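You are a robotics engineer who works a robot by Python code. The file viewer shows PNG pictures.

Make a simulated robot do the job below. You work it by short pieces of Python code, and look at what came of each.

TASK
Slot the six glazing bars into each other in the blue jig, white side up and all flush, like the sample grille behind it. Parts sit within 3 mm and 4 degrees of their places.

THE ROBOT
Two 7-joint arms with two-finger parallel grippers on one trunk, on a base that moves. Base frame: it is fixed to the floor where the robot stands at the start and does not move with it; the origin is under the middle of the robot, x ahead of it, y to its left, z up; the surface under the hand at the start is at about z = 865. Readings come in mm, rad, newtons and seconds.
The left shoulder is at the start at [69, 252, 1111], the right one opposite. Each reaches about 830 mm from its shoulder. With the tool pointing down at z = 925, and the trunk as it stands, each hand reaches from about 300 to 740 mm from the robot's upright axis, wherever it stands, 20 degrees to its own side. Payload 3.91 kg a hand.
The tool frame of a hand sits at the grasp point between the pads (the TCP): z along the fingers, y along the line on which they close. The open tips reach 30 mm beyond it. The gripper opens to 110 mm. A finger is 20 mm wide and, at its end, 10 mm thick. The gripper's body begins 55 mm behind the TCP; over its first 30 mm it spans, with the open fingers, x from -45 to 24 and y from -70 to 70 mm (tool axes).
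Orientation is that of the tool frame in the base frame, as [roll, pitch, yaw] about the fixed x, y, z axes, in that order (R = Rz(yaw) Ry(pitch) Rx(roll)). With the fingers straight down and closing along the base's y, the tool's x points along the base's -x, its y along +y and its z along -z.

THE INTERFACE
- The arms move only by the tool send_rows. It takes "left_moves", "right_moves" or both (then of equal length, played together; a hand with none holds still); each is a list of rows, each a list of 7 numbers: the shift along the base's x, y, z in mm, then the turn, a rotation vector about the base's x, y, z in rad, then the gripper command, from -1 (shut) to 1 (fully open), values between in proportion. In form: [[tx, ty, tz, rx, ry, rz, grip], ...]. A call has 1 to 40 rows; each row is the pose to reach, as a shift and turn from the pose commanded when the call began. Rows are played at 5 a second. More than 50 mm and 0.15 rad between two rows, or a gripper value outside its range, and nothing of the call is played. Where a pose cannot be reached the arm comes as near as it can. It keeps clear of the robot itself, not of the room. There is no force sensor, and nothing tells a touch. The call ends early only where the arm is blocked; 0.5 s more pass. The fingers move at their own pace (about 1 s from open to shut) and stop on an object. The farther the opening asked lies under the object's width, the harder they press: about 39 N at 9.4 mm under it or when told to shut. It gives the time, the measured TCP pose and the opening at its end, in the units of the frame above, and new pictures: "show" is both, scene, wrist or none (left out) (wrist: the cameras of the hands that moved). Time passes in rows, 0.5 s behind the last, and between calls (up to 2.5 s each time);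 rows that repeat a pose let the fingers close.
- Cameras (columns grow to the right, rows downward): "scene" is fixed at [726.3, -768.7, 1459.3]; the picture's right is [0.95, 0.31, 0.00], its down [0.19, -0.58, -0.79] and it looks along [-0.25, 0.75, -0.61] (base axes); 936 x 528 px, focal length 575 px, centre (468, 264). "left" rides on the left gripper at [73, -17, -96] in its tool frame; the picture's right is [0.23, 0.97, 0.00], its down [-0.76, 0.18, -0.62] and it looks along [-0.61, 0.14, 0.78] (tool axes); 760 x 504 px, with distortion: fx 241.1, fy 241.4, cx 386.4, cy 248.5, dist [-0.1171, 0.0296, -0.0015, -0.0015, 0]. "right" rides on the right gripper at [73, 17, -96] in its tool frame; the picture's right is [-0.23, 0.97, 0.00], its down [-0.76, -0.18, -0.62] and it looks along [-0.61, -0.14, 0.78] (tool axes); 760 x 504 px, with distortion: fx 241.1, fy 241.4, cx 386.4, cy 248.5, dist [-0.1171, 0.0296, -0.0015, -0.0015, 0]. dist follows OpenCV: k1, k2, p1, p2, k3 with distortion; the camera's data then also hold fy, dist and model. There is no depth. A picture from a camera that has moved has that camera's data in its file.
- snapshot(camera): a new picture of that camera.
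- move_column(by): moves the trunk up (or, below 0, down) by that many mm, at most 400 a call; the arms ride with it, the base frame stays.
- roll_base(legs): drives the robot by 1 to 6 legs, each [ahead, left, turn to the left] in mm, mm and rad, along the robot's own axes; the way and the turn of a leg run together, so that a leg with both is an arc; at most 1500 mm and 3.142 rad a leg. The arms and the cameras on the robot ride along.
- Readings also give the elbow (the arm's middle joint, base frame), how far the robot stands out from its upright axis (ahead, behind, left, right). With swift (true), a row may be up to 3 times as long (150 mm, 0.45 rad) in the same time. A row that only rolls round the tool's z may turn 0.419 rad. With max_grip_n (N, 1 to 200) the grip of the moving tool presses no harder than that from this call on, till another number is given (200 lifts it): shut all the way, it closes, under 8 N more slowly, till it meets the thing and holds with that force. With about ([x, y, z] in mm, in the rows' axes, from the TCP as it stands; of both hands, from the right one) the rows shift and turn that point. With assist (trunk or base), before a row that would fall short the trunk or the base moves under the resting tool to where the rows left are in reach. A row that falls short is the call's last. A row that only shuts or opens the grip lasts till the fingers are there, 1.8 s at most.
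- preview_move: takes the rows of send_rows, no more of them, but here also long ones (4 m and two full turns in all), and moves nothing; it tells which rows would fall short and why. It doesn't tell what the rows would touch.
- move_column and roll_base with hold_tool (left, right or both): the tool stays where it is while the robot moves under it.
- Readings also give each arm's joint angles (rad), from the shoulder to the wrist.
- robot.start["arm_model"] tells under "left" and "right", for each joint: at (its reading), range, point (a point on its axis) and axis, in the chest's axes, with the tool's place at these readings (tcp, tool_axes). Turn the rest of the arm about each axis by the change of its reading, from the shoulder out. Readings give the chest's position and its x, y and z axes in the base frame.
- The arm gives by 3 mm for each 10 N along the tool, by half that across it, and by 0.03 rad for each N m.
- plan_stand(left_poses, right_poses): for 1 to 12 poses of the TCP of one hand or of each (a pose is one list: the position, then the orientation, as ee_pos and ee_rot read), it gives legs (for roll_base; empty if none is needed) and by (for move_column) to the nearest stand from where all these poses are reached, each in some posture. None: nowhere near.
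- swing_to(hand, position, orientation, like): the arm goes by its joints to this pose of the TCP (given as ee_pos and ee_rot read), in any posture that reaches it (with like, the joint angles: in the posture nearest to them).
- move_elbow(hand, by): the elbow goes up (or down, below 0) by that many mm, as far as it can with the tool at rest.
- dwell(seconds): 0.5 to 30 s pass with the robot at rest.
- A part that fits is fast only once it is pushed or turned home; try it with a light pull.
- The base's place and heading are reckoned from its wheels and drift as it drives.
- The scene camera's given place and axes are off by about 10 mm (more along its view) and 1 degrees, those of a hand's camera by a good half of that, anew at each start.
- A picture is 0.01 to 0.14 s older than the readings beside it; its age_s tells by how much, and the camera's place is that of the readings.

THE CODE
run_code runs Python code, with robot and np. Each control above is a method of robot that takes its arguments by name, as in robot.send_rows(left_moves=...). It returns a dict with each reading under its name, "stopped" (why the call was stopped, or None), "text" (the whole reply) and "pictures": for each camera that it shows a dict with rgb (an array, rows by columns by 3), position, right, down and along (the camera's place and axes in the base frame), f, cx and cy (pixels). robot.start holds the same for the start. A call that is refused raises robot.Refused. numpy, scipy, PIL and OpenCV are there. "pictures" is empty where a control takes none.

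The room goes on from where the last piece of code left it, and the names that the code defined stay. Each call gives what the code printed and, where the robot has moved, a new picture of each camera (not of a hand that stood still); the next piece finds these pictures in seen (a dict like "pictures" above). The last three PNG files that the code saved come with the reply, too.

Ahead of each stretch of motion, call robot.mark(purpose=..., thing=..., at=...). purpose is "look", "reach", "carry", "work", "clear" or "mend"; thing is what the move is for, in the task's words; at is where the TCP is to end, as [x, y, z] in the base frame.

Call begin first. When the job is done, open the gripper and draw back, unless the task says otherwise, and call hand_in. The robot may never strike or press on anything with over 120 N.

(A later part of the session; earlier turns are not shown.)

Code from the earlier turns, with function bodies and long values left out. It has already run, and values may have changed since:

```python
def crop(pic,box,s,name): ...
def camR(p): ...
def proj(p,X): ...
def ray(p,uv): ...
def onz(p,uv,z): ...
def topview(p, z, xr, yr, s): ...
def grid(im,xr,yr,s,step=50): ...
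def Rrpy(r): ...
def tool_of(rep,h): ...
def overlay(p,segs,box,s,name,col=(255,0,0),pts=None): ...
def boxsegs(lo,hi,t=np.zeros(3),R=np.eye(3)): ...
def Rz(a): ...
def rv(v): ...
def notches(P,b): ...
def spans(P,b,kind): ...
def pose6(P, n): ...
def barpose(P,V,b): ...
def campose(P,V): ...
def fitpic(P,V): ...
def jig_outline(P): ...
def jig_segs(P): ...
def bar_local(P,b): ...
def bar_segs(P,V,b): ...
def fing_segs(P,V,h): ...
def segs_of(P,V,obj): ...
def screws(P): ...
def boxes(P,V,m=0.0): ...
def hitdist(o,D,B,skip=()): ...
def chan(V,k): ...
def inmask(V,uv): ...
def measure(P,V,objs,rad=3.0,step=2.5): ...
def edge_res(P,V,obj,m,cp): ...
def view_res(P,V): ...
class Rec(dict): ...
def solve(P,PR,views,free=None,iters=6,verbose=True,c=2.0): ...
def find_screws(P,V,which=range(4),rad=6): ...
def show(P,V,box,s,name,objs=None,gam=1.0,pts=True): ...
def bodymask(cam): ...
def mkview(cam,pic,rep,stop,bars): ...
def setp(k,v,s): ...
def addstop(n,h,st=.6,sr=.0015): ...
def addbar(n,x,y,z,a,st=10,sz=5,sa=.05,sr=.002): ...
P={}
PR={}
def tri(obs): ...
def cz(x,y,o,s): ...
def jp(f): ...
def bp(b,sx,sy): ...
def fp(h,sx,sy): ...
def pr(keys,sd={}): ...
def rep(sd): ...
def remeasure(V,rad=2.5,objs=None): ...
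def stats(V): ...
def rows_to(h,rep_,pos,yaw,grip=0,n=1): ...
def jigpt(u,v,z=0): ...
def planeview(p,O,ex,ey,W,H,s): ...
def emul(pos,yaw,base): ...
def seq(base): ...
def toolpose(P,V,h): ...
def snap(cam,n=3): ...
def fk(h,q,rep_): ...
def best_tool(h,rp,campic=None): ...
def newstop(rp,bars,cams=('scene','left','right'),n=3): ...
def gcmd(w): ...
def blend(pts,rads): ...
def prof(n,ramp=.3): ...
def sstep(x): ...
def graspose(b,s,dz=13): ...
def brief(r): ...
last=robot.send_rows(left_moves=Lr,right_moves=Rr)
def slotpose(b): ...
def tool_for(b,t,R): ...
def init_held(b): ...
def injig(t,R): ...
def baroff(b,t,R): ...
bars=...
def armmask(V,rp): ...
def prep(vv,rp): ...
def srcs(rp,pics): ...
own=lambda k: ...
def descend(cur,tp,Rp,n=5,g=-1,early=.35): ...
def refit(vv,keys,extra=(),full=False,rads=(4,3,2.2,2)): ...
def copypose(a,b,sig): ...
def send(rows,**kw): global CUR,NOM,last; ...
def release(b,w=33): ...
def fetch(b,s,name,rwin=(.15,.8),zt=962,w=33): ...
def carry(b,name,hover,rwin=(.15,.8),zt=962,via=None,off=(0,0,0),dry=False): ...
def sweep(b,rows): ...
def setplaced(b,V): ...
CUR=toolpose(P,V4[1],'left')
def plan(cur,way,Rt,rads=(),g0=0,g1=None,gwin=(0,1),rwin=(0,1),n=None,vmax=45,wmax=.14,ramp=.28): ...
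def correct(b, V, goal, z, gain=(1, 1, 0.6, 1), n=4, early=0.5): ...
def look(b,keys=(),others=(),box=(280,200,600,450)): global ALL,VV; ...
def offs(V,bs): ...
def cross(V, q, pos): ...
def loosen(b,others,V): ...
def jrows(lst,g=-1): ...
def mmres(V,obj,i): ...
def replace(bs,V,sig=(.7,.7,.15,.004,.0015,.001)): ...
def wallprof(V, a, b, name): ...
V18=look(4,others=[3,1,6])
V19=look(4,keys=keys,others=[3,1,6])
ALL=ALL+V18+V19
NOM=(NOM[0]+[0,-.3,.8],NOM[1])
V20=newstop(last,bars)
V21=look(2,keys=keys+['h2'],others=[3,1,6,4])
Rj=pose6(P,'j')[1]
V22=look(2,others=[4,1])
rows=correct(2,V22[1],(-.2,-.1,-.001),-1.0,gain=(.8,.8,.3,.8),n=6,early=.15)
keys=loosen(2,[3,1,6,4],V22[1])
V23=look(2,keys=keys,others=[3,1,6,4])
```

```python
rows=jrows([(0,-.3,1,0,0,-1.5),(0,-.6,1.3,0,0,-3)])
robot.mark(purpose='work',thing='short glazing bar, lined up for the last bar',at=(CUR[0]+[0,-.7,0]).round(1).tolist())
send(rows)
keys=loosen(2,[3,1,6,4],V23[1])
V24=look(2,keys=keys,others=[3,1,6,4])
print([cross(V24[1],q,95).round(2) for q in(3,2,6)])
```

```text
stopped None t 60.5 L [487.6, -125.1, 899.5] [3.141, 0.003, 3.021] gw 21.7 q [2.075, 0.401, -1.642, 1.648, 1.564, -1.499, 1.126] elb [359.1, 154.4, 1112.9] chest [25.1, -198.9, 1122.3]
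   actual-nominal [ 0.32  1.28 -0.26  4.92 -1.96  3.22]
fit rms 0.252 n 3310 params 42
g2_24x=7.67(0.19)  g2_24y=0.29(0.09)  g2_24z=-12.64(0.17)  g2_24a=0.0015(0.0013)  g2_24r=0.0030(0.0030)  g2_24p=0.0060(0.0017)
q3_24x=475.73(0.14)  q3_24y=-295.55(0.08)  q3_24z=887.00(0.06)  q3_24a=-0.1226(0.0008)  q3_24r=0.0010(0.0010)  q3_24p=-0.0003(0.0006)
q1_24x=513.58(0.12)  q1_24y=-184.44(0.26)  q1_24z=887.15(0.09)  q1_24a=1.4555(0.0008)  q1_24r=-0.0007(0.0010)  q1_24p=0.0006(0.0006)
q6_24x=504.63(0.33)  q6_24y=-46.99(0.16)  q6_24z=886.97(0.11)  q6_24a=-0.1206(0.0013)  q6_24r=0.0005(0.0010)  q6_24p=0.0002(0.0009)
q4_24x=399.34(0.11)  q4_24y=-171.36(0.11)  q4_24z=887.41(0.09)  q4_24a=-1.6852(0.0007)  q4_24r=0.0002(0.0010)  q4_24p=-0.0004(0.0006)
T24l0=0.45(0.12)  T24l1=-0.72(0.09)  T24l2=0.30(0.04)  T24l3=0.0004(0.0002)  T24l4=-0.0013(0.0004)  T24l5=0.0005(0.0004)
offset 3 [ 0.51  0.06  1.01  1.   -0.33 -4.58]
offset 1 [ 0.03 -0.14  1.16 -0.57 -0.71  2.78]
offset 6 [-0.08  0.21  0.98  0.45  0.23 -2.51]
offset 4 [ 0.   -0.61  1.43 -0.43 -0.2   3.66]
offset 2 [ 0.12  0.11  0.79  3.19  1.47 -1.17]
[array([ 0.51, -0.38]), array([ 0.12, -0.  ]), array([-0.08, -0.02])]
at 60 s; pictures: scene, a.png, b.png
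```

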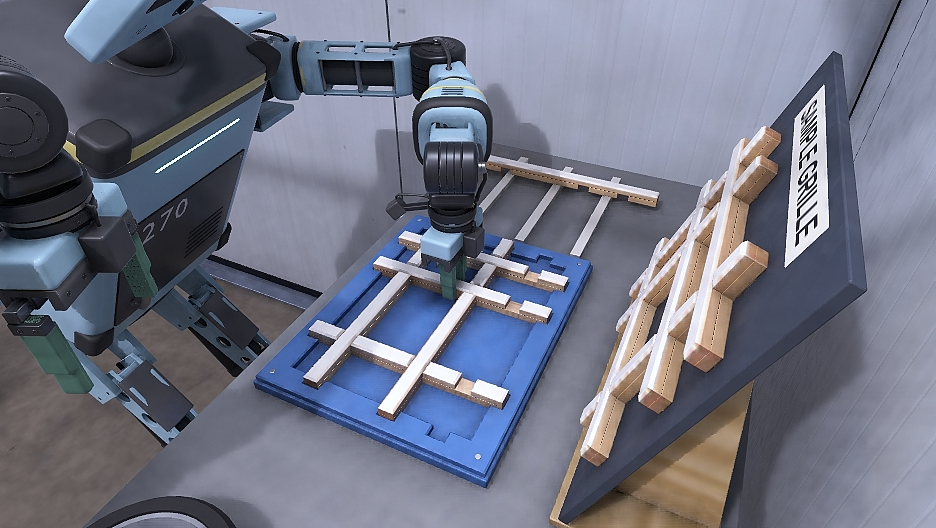

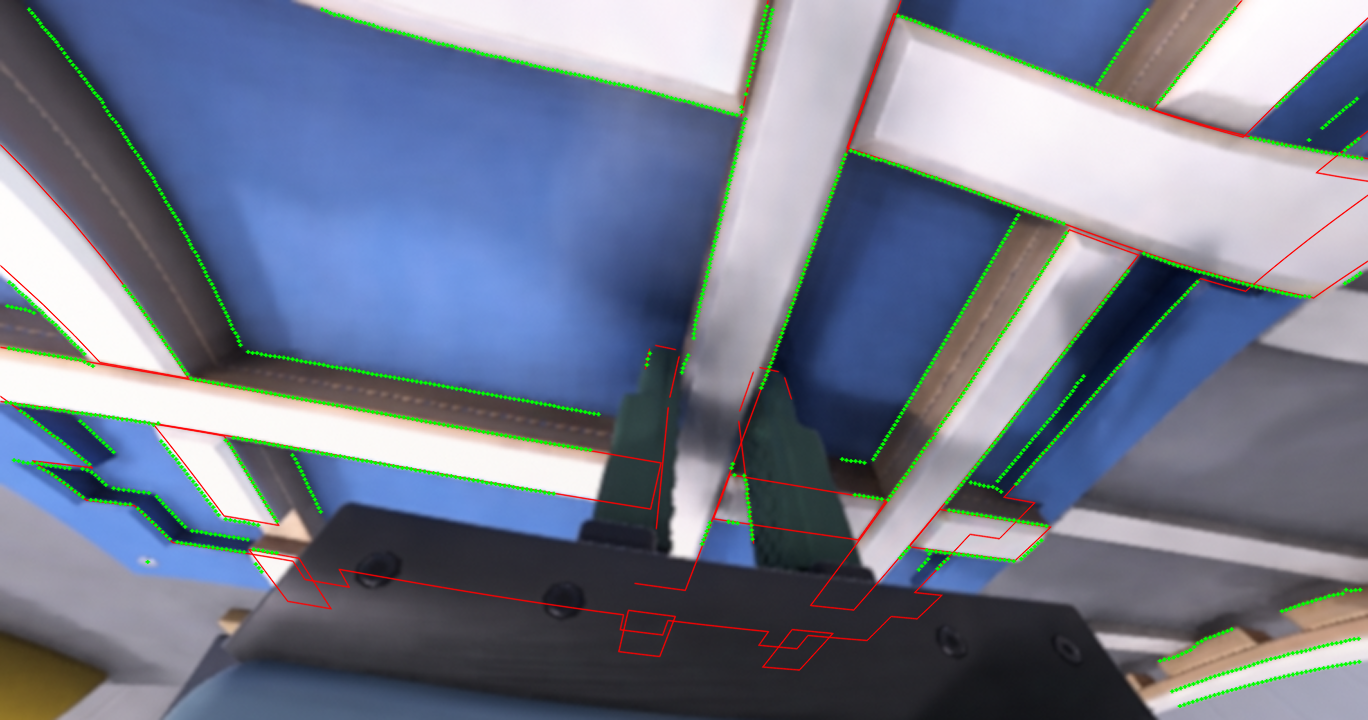

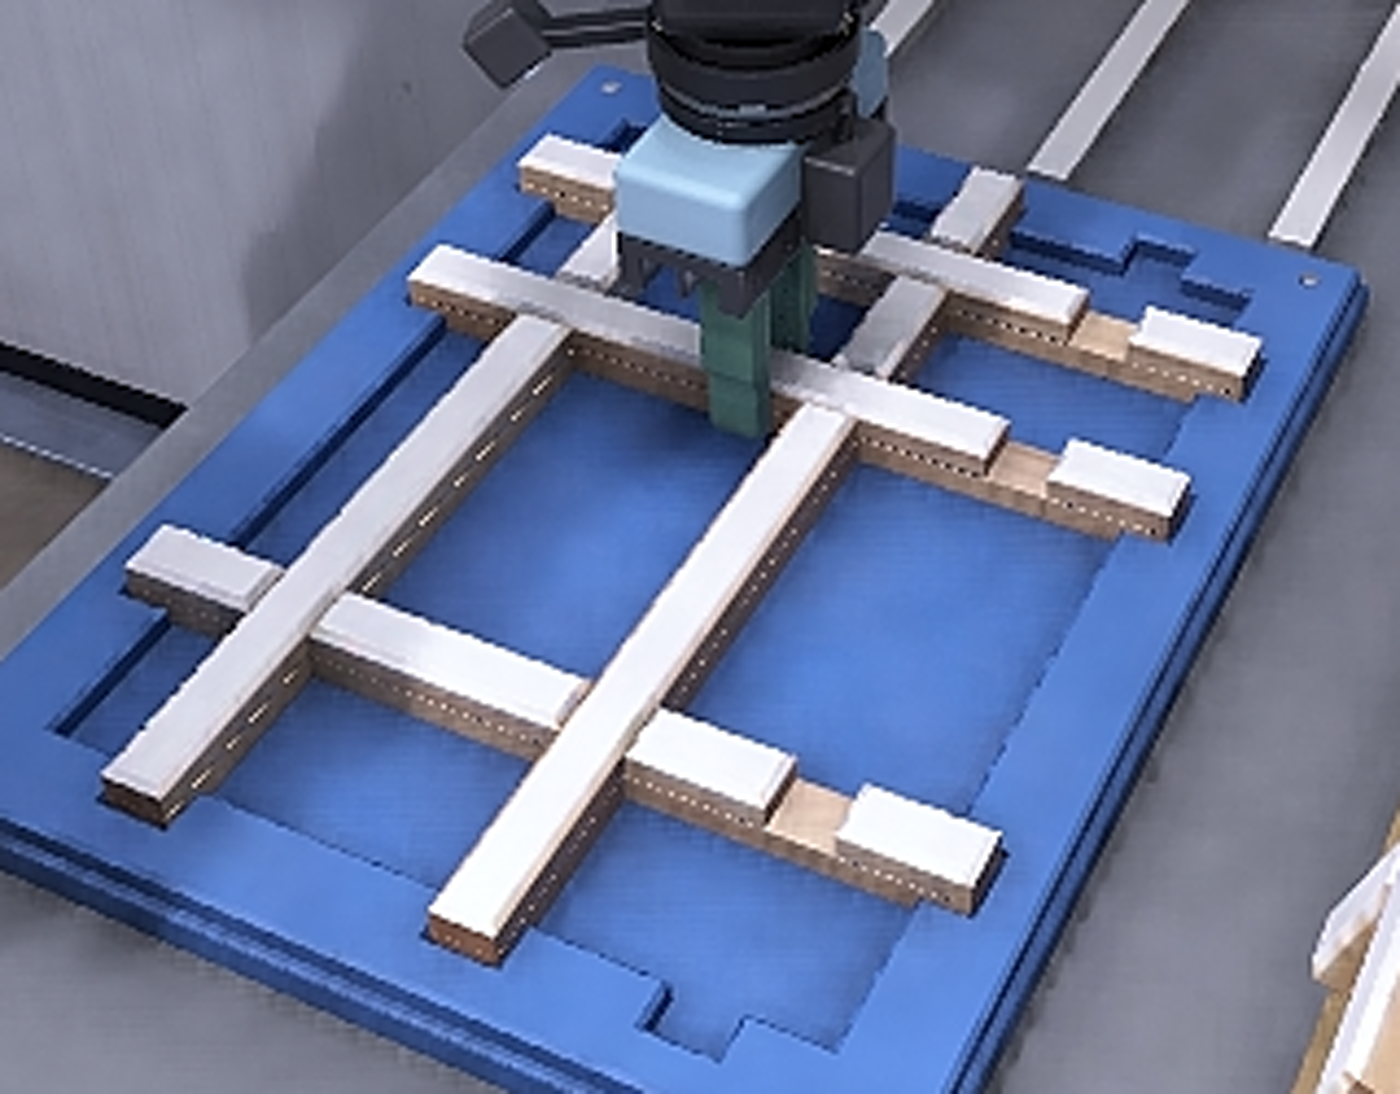

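```python
release(2)
keys=replace([3,1,6,4,2],V24[1])
fetch(5,0,'long glazing bar with three notches underneath',rwin=(.12,.8),zt=958)
bars[5]=('h5','left')
V25=newstop(last,bars); prep(V25,last); sd=refit(V25,keys+['h5'],rads=(3.5,2.5,2)); pr(['h5'+k for k in 'xyzarp'],sd)
offs(V25[1],(3,1,6,4,2)); print([cross(V25[1],q,95).round(2) for q in(3,2,6)])
rows,pv=carry(5,'',28,rwin=(.12,.78),zt=955,off=(.2,-.2,.002),dry=True); print(pv); sweep(5,rows)
show(P,V25[1],(0,0,760,400),1.8,'a.png');
```

```text
stopped None t 61.0 L [487.6, -125.3, 899.6] [3.141, 0.003, 3.021] gw 33.5 q [2.075, 0.401, -1.642, 1.649, 1.564, -1.499, 1.126] elb [359.1, 154.4, 1112.9] chest [25.1, -199.0, 1122.3]
   actual-nominal [ 0.19  1.04 -0.2   4.93 -1.94  2.83]
stopped None t 64.8 L [573.1, 277.1, 897.5] [3.141, 0.001, 3.019] gw 21.4 q [2.005, 0.929, -1.566, 1.105, 1.559, -1.513, 0.054] elb [266.0, 301.5, 1107.1] chest [24.1, -200.0, 1127.2]
   actual-nominal [-0.42 -0.35  0.04 -0.12 -1.28 -4.72]
   bar in hand before closing [  0.36   0.39 -13.04] [-0.     0.001  0.005]
fit rms 0.246 n 2205 params 48
h5x=-0.03(0.64)  h5y=0.10(0.15)  h5z=-13.34(0.34)  h5a=0.0021(0.0018)  h5r=0.0042(0.0058)  h5p=0.0025(0.0020)
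offset 3 [ 0.39 -0.14  1.24  0.24  0.04 -4.39]
offset 1 [ 0.16 -0.33  1.22 -0.16  0.06  1.15]
offset 6 [-0.12 -0.07  1.27  0.07  0.3  -3.47]
offset 4 [ 0.12 -0.74  1.28 -0.74  0.    2.95]
offset 2 [ 0.26 -0.36  1.22  0.04  0.07 -1.85]
[array([ 0.39, -0.56]), array([ 0.26, -0.53]), array([-0.12, -0.4 ])]
every row is in reach
[772. 254. 866.] [374. 301. 866.]
[772. 254. 879.] [374. 301. 879.]
[772. 250. 903.] [374. 297. 903.]
[773. 225. 918.] [374. 260. 918.]
[775. 214. 921.] [375. 200. 921.]
[772. 209. 921.] [378. 140. 920.]
[766. 208. 921.] [386.  83. 920.]
[756. 207. 921.] [397.  29. 920.]
[742. 206. 921.] [413. -22. 920.]
[724. 203. 921.] [431. -70. 920.]
[703. 196. 921.] [ 453. -116.  920.]
[680. 186. 921.] [ 478. -160.  920.]
[655. 169. 921.] [ 504. -202.  920.]
[629. 144. 921.] [ 531. -244.  920.]
[606. 109. 921.] [ 556. -289.  920.]
[606.  65. 921.] [ 559. -333.  920.]
[606.  29. 918.] [ 559. -368.  917.]
[607.   7. 910.] [ 560. -391.  909.]
[607.   6. 897.] [ 560. -391.  896.]
[607.   6. 895.] [ 560. -391.  894.]
at 65 s; pictures: scene, left, a.png
```

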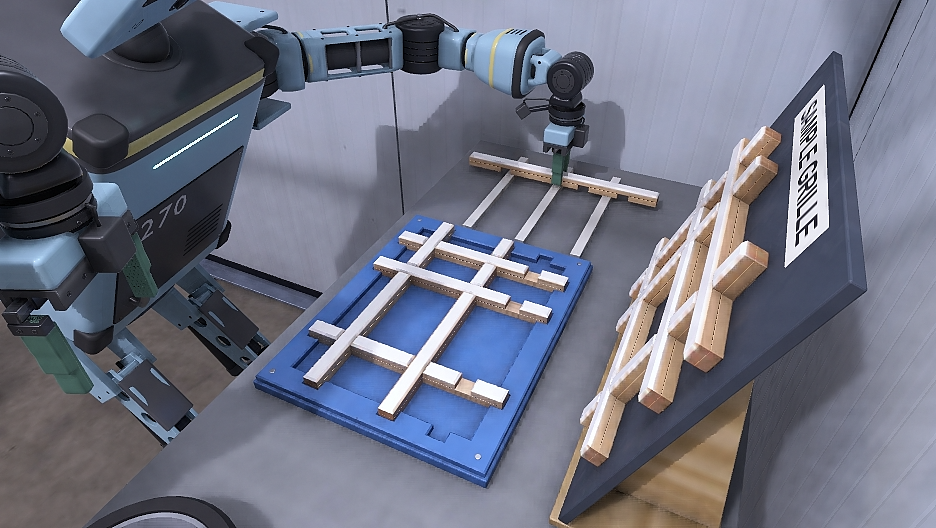

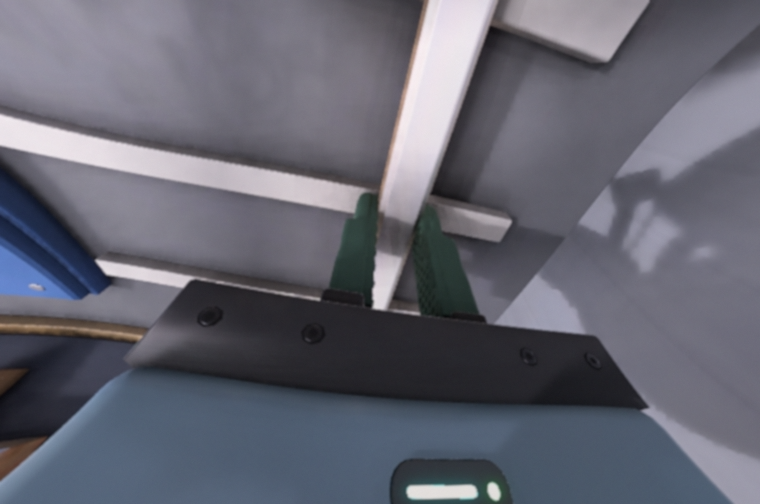

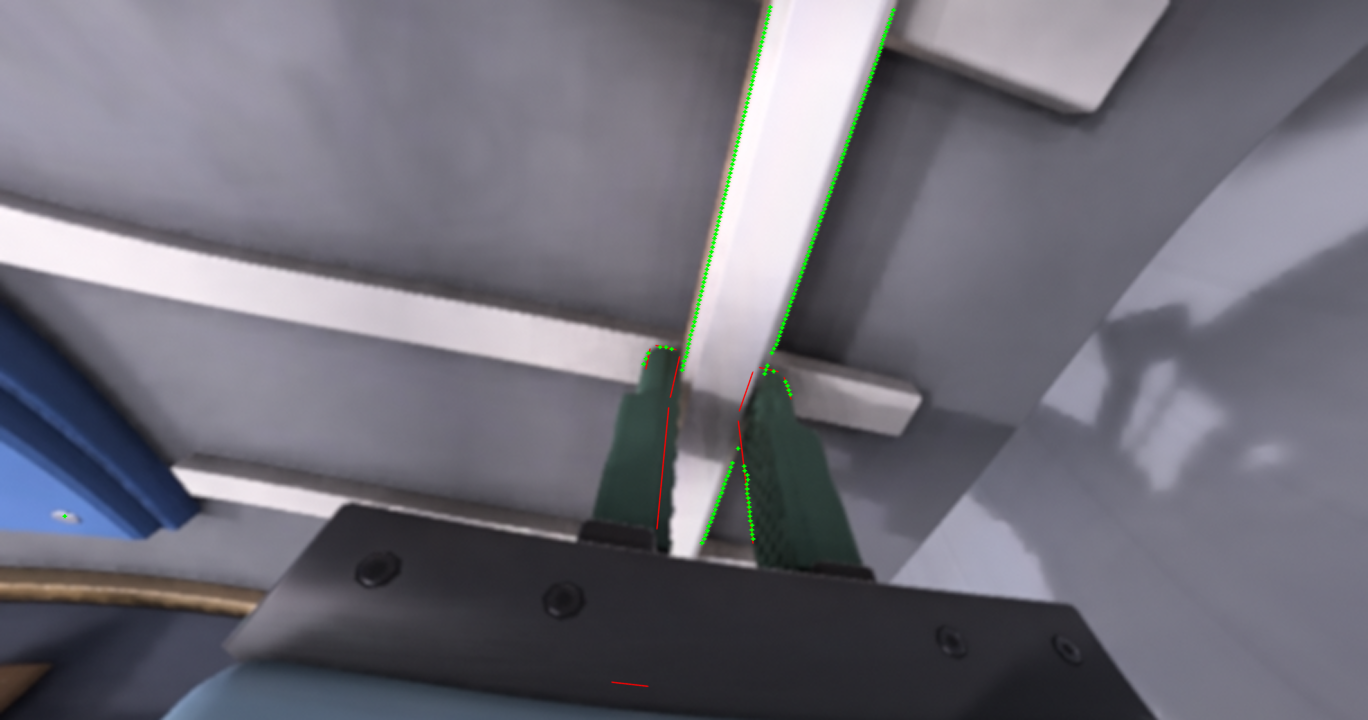

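```python
carry(5,'long glazing bar into the far long slot',28,rwin=(.12,.78),zt=955,off=(.2,-.3,.002))
V26=look(5,keys=keys+['h5'],others=[3,1,6,4,2])
fr={k for k in P if k[:-1] in keys+['h5'] or k.startswith('T25') or k.startswith('T26')}
sd=solve(P,PR,V25+V26,free=fr); pr(['h5'+k for k in 'xyzarp'],sd); pr(['T26l%d'%i for i in range(6)],sd)
offs(V26[1],(3,2,6,5)); print([cross(V26[1],q,95).round(2) for q in(3,2,6)])
for V in V26: stats(V)
print([(i,mmres(V,5,i)) for V in V25+V26 for i in(1,3,13,15) if mmres(V,5,i)])
show(P,V26[0],(405,350,495,440),12,'c.png',objs=[5,3],pts=True);
```

```text
stopped None t 69.2 L [584.5, -192.0, 928.7] [-3.139, 0.002, -1.691] gw 21.4 q [2.105, 0.04, -1.614, 0.974, 1.62, -1.553, 2.382] elb [377.4, 35.2, 1125.9] chest [26.1, -198.5, 1123.4]
   actual-nominal [ 1.15  0.88  0.41 -0.98  2.17 -2.39]
fit rms 0.225 n 2712 params 48
p3_25x=475.60(0.23)  p3_25y=-295.66(0.12)  p3_25z=887.17(0.12)  p3_25a=-0.1218(0.0009)  p3_25r=-0.0000(0.0014)  p3_25p=0.0005(0.0008)
p1_25x=513.63(0.14)  p1_25y=-184.61(0.41)  p1_25z=887.20(0.12)  p1_25a=1.4544(0.0011)  p1_25r=0.0003(0.0015)  p1_25p=0.0002(0.0008)
p6_25x=504.42(0.39)  p6_25y=-47.14(0.38)  p6_25z=887.25(0.14)  p6_25a=-0.1207(0.0028)  p6_25r=0.0001(0.0015)  p6_25p=0.0002(0.0010)
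p4_25x=399.45(0.13)  p4_25y=-171.48(0.43)  p4_25z=887.25(0.10)  p4_25a=-1.6857(0.0010)  p4_25r=-0.0003(0.0015)  p4_25p=-0.0006(0.0008)
p2_25x=495.91(0.15)  p2_25y=-126.88(0.18)  p2_25z=887.21(0.12)  p2_25a=-0.1188(0.0014)  p2_25r=0.0001(0.0015)  p2_25p=-0.0003(0.0009)
h5x=0.09(0.48)  h5y=0.15(0.16)  h5z=-13.21(0.48)  h5a=-0.0002(0.0015)  h5r=-0.0002(0.0056)  h5p=-0.0031(0.0033)
T26l0=-0.31(0.08)  T26l1=-0.79(0.16)  T26l2=-0.11(0.13)  T26l3=-0.0004(0.0007)  T26l4=-0.0006(0.0006)  T26l5=-0.0000(0.0006)
offset 3 [ 0.39 -0.06  1.18 -0.01  0.52 -3.69]
offset 1 [ 0.1  -0.31  1.21 -0.17  0.32  1.66]
offset 6 [-0.27  0.05  1.27  0.06  0.16 -2.64]
offset 4 [ 0.12 -0.72  1.27 -0.63  0.31  3.13]
offset 2 [ 0.68 -0.16  1.22  0.11 -0.28 -0.75]
offset 5 [ 0.9   0.16 29.53  4.48 -2.94 -2.61]
fit rms 0.238 n 4917 params 60
h5x=-0.16(0.42)  h5y=0.17(0.11)  h5z=-13.54(0.27)  h5a=0.0009(0.0012)  h5r=0.0042(0.0055)  h5p=0.0008(0.0016)
T26l0=-0.31(0.07)  T26l1=-0.86(0.14)  T26l2=-0.20(0.12)  T26l3=-0.0005(0.0007)  T26l4=-0.0002(0.0006)  T26l5=-0.0001(0.0006)
offset 3 [ 0.39 -0.1   1.2   0.22  0.53 -3.82]
offset 2 [ 0.6  -0.3   1.24  0.13 -0.42 -1.61]
offset 6 [-0.18 -0.1   1.29  0.12  0.4  -3.23]
offset 5 [ 0.88 -0.15 29.12  0.57  1.82 -1.67]
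[array([ 0.39, -0.47]), array([ 0.6 , -0.45]), array([-0.18, -0.41])]
scene jig:jb n49 0.02±0.33,jh n88 0.05±0.30,jt n48 -0.05±0.07 | 1:wb n39 0.32±0.24,wf n50 0.10±0.05,wh n43 0.17±0.12 | 2:wb n18 -0.01±0.45,wf n30 -0.07±0.12,wh n21 0.02±0.11 | 3:wb n39 0.03±0.27,wf n56 -0.13±0.12,wh n57 0.02±0.13 | 4:wb n43 0.14±0.14,wf n64 -0.03±0.11,wh n64 -0.02±0.12 | 5:wb n35 -0.16±0.10,wf n52 0.10±0.06,wh n40 -0.16±0.12 | 6:wb n4 -0.11±0.21,wf n12 -0.03±0.06,wh n9 0.06±0.10
left jig:jb n68 0.83±0.17,jt n165 0.11±0.24 | 1:wb n89 0.49±0.26,wf n101 -0.13±0.08,wh n108 0.10±0.19 | 2:wb n28 0.07±0.42,wf n59 -0.17±0.22,wh n59 -0.03±0.13 | 3:wb n24 0.11±0.14,wf n77 0.10±0.30 | 4:wb n106 0.15±0.15,wf n105 -0.45±0.07,wh n89 0.01±0.10 | 5:wf n84 -0.11±0.07,wh n100 -0.14±0.09 | left:f n21 0.23±0.20
right jig:jb n2 0.42±0.08,jh n60 0.05±0.42,jt n23 -0.04±0.15 | 1:wb n11 0.32±0.56,wf n21 0.28±0.30,wh n19 0.05±0.15 | 2:wb n19 0.03±0.19,wf n28 -0.19±0.25,wh n25 0.01±0.06 | 3:wb n14 0.11±0.31,wf n22 -0.31±0.13,wh n19 -0.05±0.07 | 4:wb n16 0.33±1.31,wf n47 0.18±0.27,wh n42 0.05±0.14 | 5:wb n13 -0.31±0.11,wf n14 -0.04±0.08,wh n1 0.03±0.00 | 6:wb n22 -0.21±0.15,wf n33 -0.10±0.09,wh n28 -0.07±0.08 | right:f n79 0.04±0.44
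[(1, 's25:wf+0.73'), (3, 's25:wh-0.66'), (3, 's26:wf+0.02'), (3, 'r26:wf-0.38')]
at 69 s; pictures: scene, left, a.png, b.png, c.png
```

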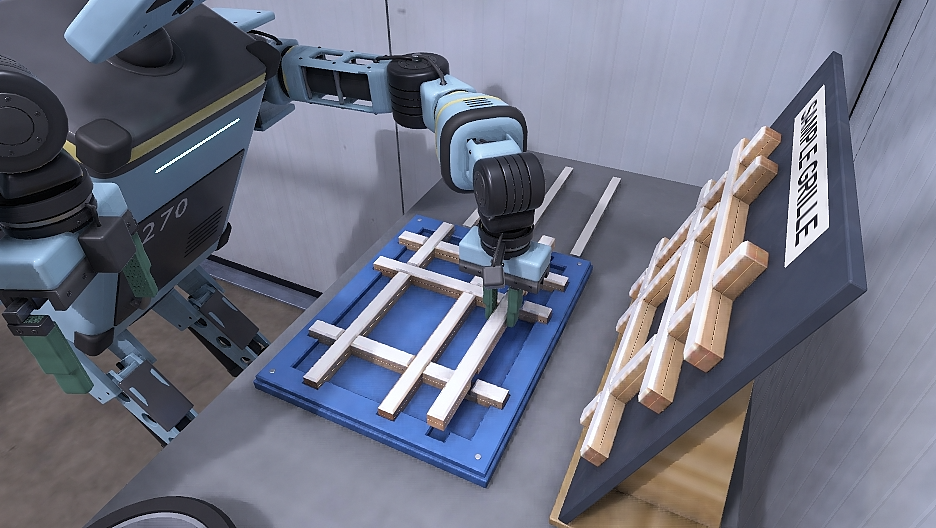

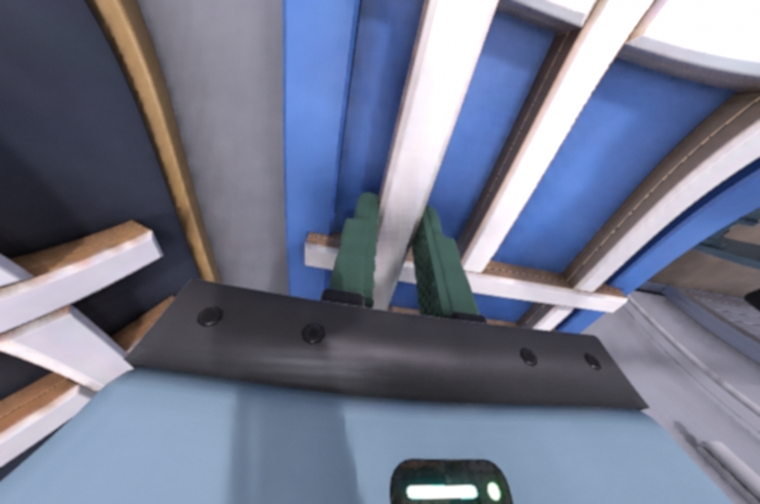

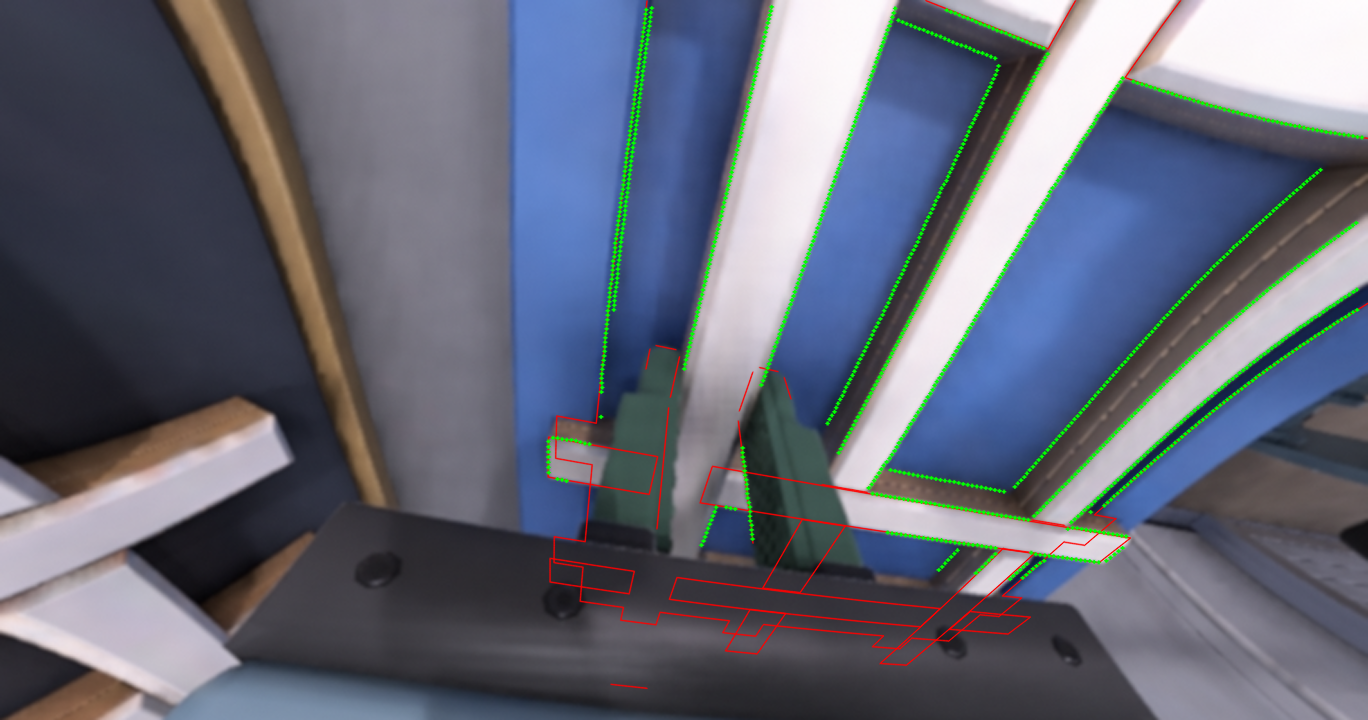

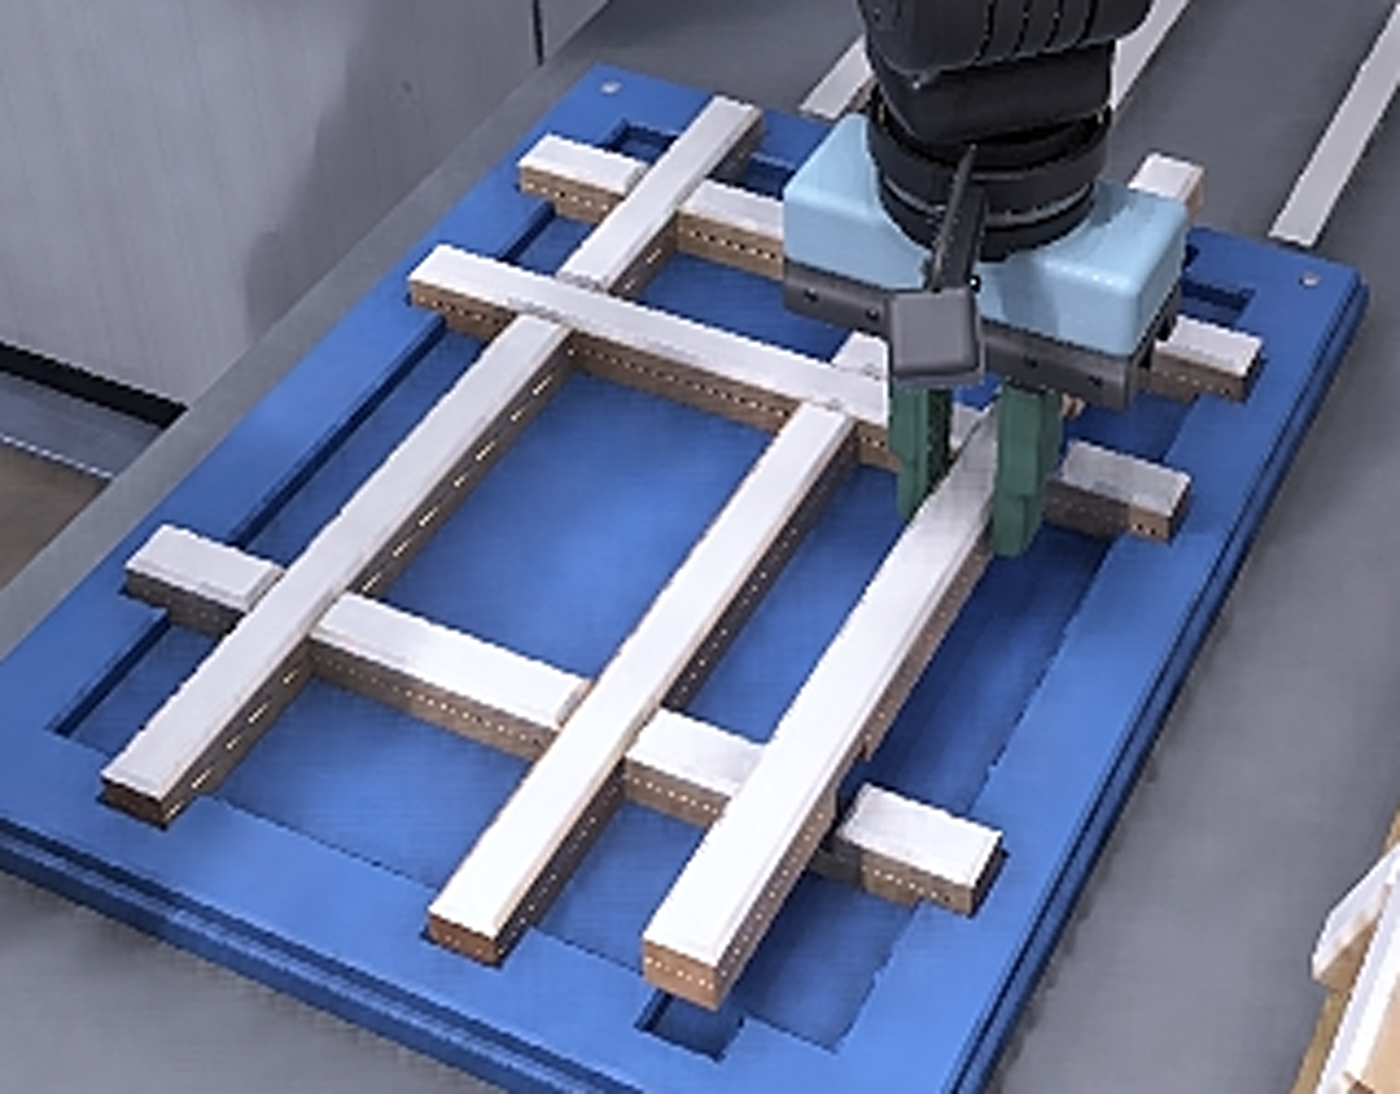

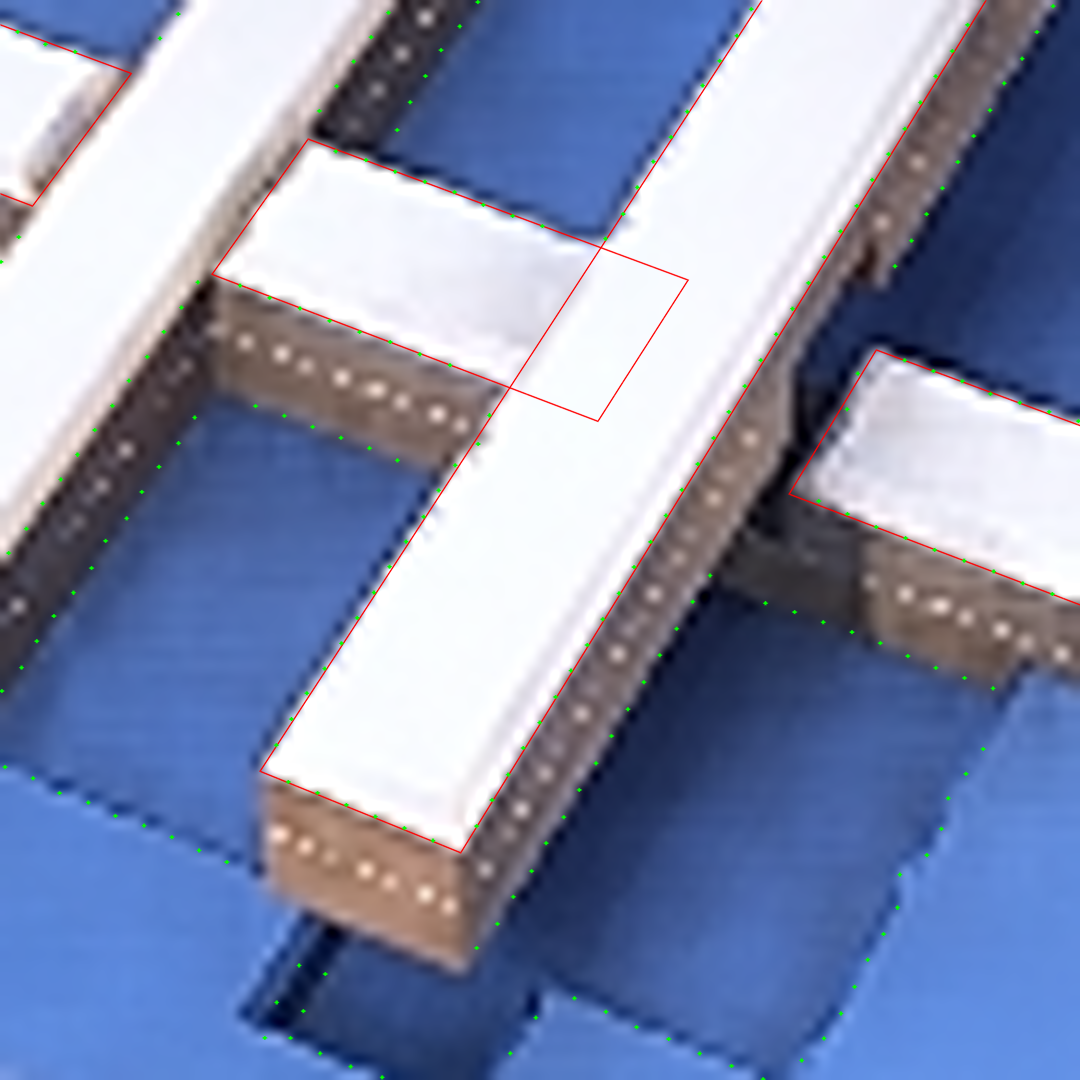

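```python
rows=descend((np.zeros(3),np.eye(3)),Rj@[-.2,.15,-12],rv(Rj@[-.001,-.001,.0035]),n=4,early=.5)
send(rows)
V27=look(5,others=[3,2,6])
fr|={k for k in P if k.startswith('T27')}
sd=solve(P,PR,V25+V26+V27,free=fr); pr(['h5'+k for k in 'xyzarp'],sd)
offs(V27[1],(5,)); print([cross(V27[1],q,95).round(2) for q in(3,2,6)])
print([(i,mmres(V,5,i)) for V in V25+V26+V27 for i in(1,3,13,15) if mmres(V,5,i)])
```

```text
stopped None t 70.2 L [583.1, -192.3, 917.3] [-3.139, 0.002, -1.691] gw 21.4 q [2.086, 0.042, -1.62, 0.979, 1.606, -1.538, 2.386] elb [376.4, 38.2, 1115.4] chest [26.1, -198.4, 1123.3]
   actual-nominal [ 0.33  0.81  0.73  0.86  2.81 -5.64]
fit rms 0.221 n 2669 params 12
T27l0=-0.46(0.05)  T27l1=-0.69(0.07)  T27l2=-0.52(0.08)  T27l3=-0.0003(0.0006)  T27l4=-0.0002(0.0005)  T27l5=-0.0003(0.0005)
offset 3 [ 0.39 -0.1   1.2   0.22  0.53 -3.82]
offset 2 [ 0.6  -0.3   1.24  0.13 -0.42 -1.61]
offset 6 [-0.18 -0.1   1.29  0.12  0.4  -3.23]
offset 5 [ 0.15 -0.15 16.57  0.79  1.83 -1.67]
fit rms 0.23 n 7586 params 72
h5x=-0.23(0.34)  h5y=0.19(0.09)  h5z=-13.58(0.24)  h5a=0.0005(0.0010)  h5r=0.0047(0.0052)  h5p=0.0002(0.0014)
offset 5 [ 0.14 -0.21 16.58  1.3   2.15 -2.  ]
[array([ 0.39, -0.44]), array([ 0.67, -0.41]), array([-0.21, -0.42])]
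[(1, 's25:wf+0.65'), (3, 's25:wh-0.69'), (3, 's26:wf+0.13'), (3, 'r26:wf-0.31'), (3, 's27:wf-0.13'), (3, 'r27:wf-0.24')]
at 70 s; pictures: scene, left, a.png, b.png
```

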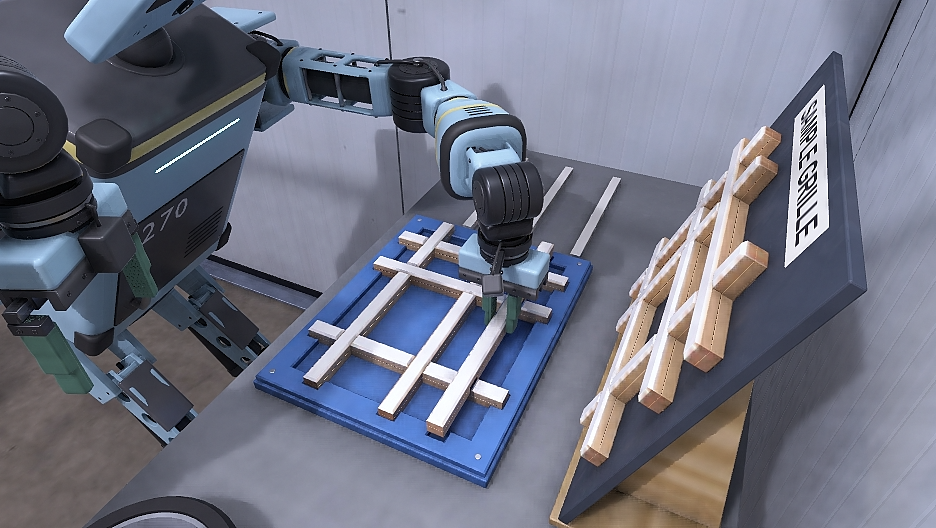

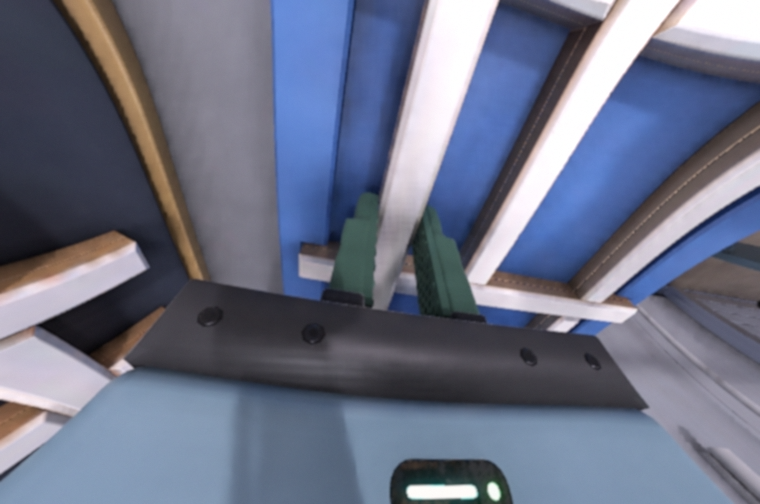

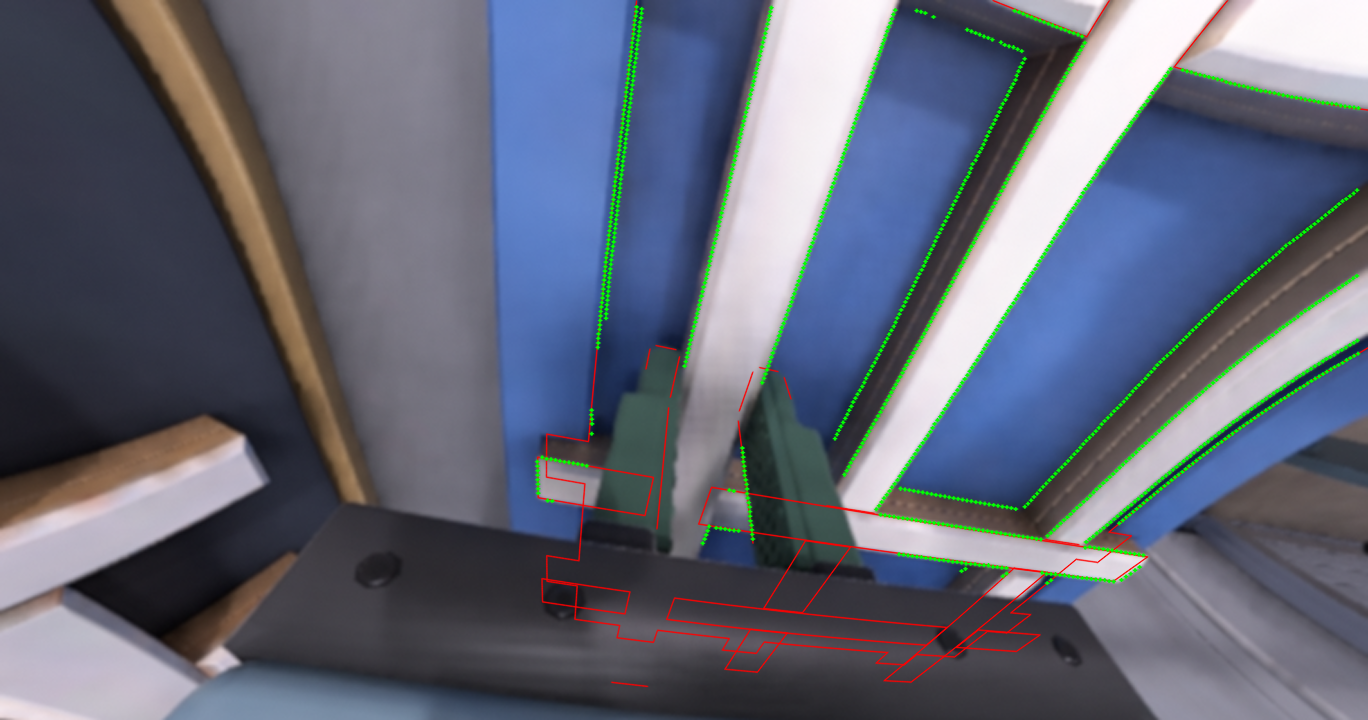

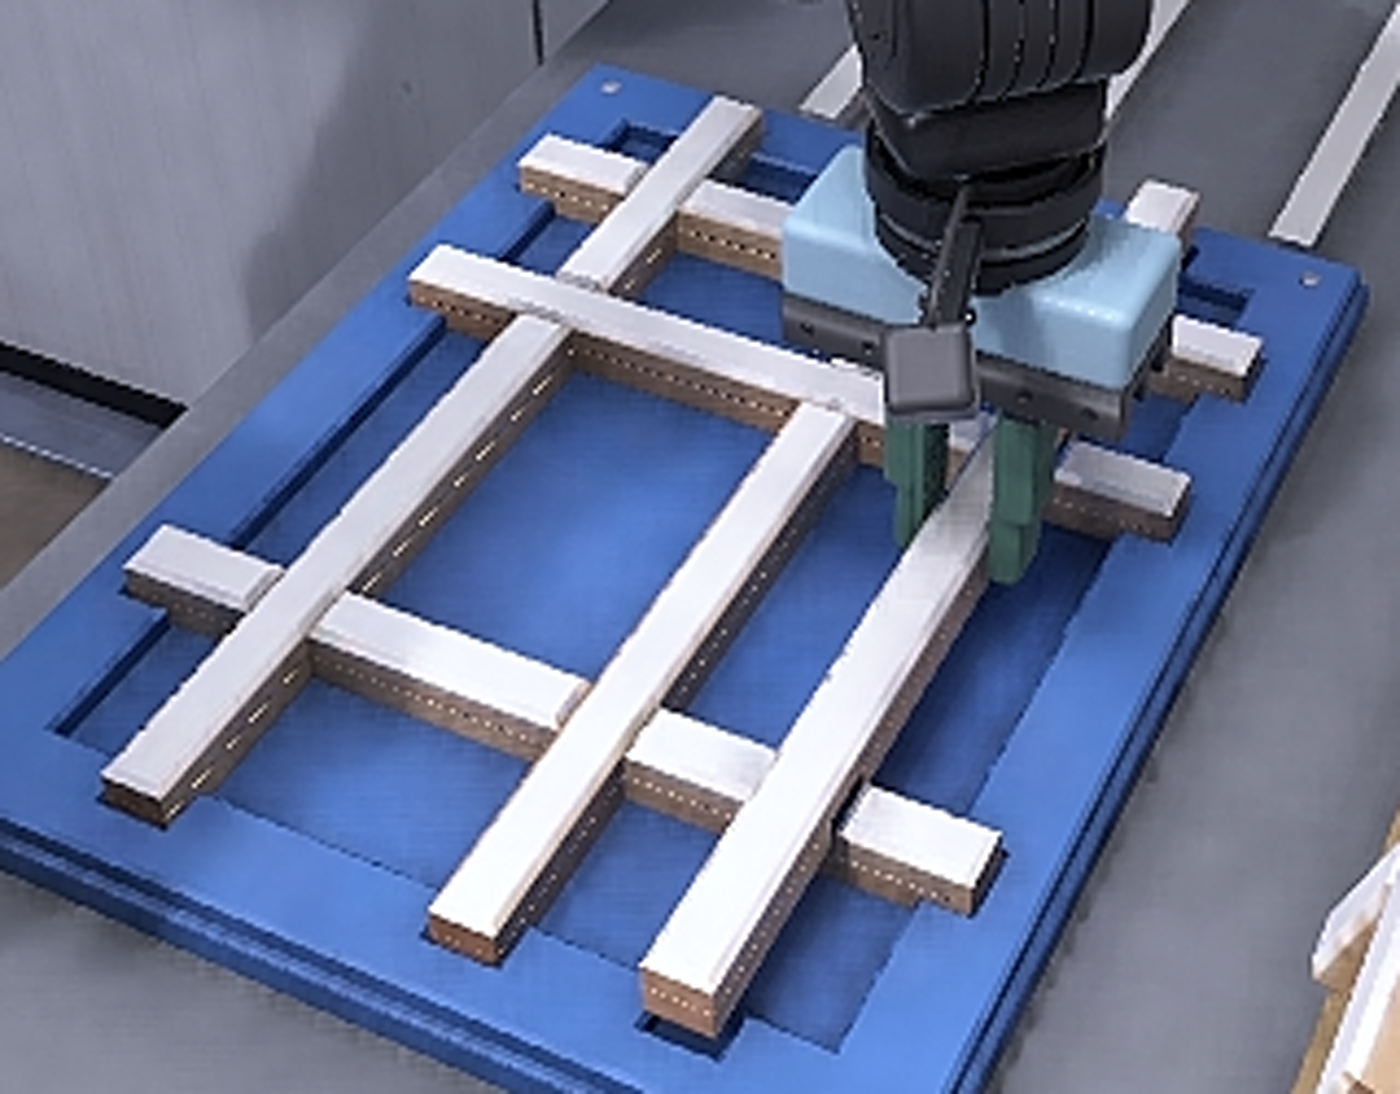

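```python
rows=correct(5,V27[1],(.18,-.5,.0008),-1.2,gain=(1,1,.3,1),n=7,early=.14)
robot.mark(purpose='work',thing='long glazing bar, pressed home in its three notches',at=(CUR[0]-[0,0,15.3]).round(1).tolist())
send(rows)
keys=loosen(5,[3,1,6,4,2],V27[1]); PR[keys[0]+'p']=(P[keys[0]+'p'],.012)
V28=look(5,keys=keys,others=[3,1,6,4,2])
```

```text
shift [ -0.    -0.29 -17.78] turn [-0.5 -0.6  2.8]
stopped None t 71.9 L [583.2, -192.9, 900.8] [3.141, 0.006, -1.685] gw 21.5 q [2.058, 0.035, -1.627, 0.97, 1.585, -1.52, 2.391] elb [375.1, 35.6, 1105.5] chest [25.7, -198.3, 1123.4]
   actual-nominal [ 0.2   0.42  1.97  5.82  5.18 -2.43]
fit rms 0.263 n 2564 params 48
g5_28x=-0.34(0.23)  g5_28y=0.26(0.10)  g5_28z=-13.41(0.31)  g5_28a=-0.0016(0.0011)  g5_28r=0.0051(0.0029)  g5_28p=0.0113(0.0028)
q3_28x=475.37(0.27)  q3_28y=-295.89(0.11)  q3_28z=887.09(0.10)  q3_28a=-0.1198(0.0010)  q3_28r=-0.0000(0.0010)  q3_28p=0.0007(0.0009)
q1_28x=513.62(0.15)  q1_28y=-184.65(0.38)  q1_28z=887.12(0.10)  q1_28a=1.4548(0.0011)  q1_28r=0.0009(0.0010)  q1_28p=0.0003(0.0008)
q6_28x=504.11(0.38)  q6_28y=-47.64(0.35)  q6_28z=887.29(0.12)  q6_28a=-0.1196(0.0029)  q6_28r=0.0002(0.0010)  q6_28p=0.0005(0.0010)
q4_28x=399.47(0.13)  q4_28y=-171.47(0.40)  q4_28z=886.96(0.08)  q4_28a=-1.6851(0.0010)  q4_28r=-0.0005(0.0010)  q4_28p=-0.0014(0.0008)
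q2_28x=495.57(0.14)  q2_28y=-127.08(0.19)  q2_28z=887.14(0.10)  q2_28a=-0.1190(0.0016)  q2_28r=0.0002(0.0010)  q2_28p=-0.0016(0.0008)
T28l0=-0.30(0.07)  T28l1=-0.37(0.15)  T28l2=0.07(0.13)  T28l3=0.0004(0.0008)  T28l4=-0.0035(0.0007)  T28l5=-0.0004(0.0007)
offset 3 [ 0.19 -0.32  1.1  -0.01  0.66 -1.75]
offset 1 [ 0.09 -0.35  1.13 -0.32  0.89  2.09]
offset 6 [-0.51 -0.48  1.3   0.2   0.46 -1.52]
offset 4 [ 0.14 -0.71  0.97 -1.44  0.46  3.72]
offset 2 [ 0.37 -0.39  1.15  0.24 -1.63 -0.97]
offset 5 [-0.01 -0.62  0.97 -3.83  1.66  1.58]
at 72 s; pictures: scene, left, a.png, b.png
```

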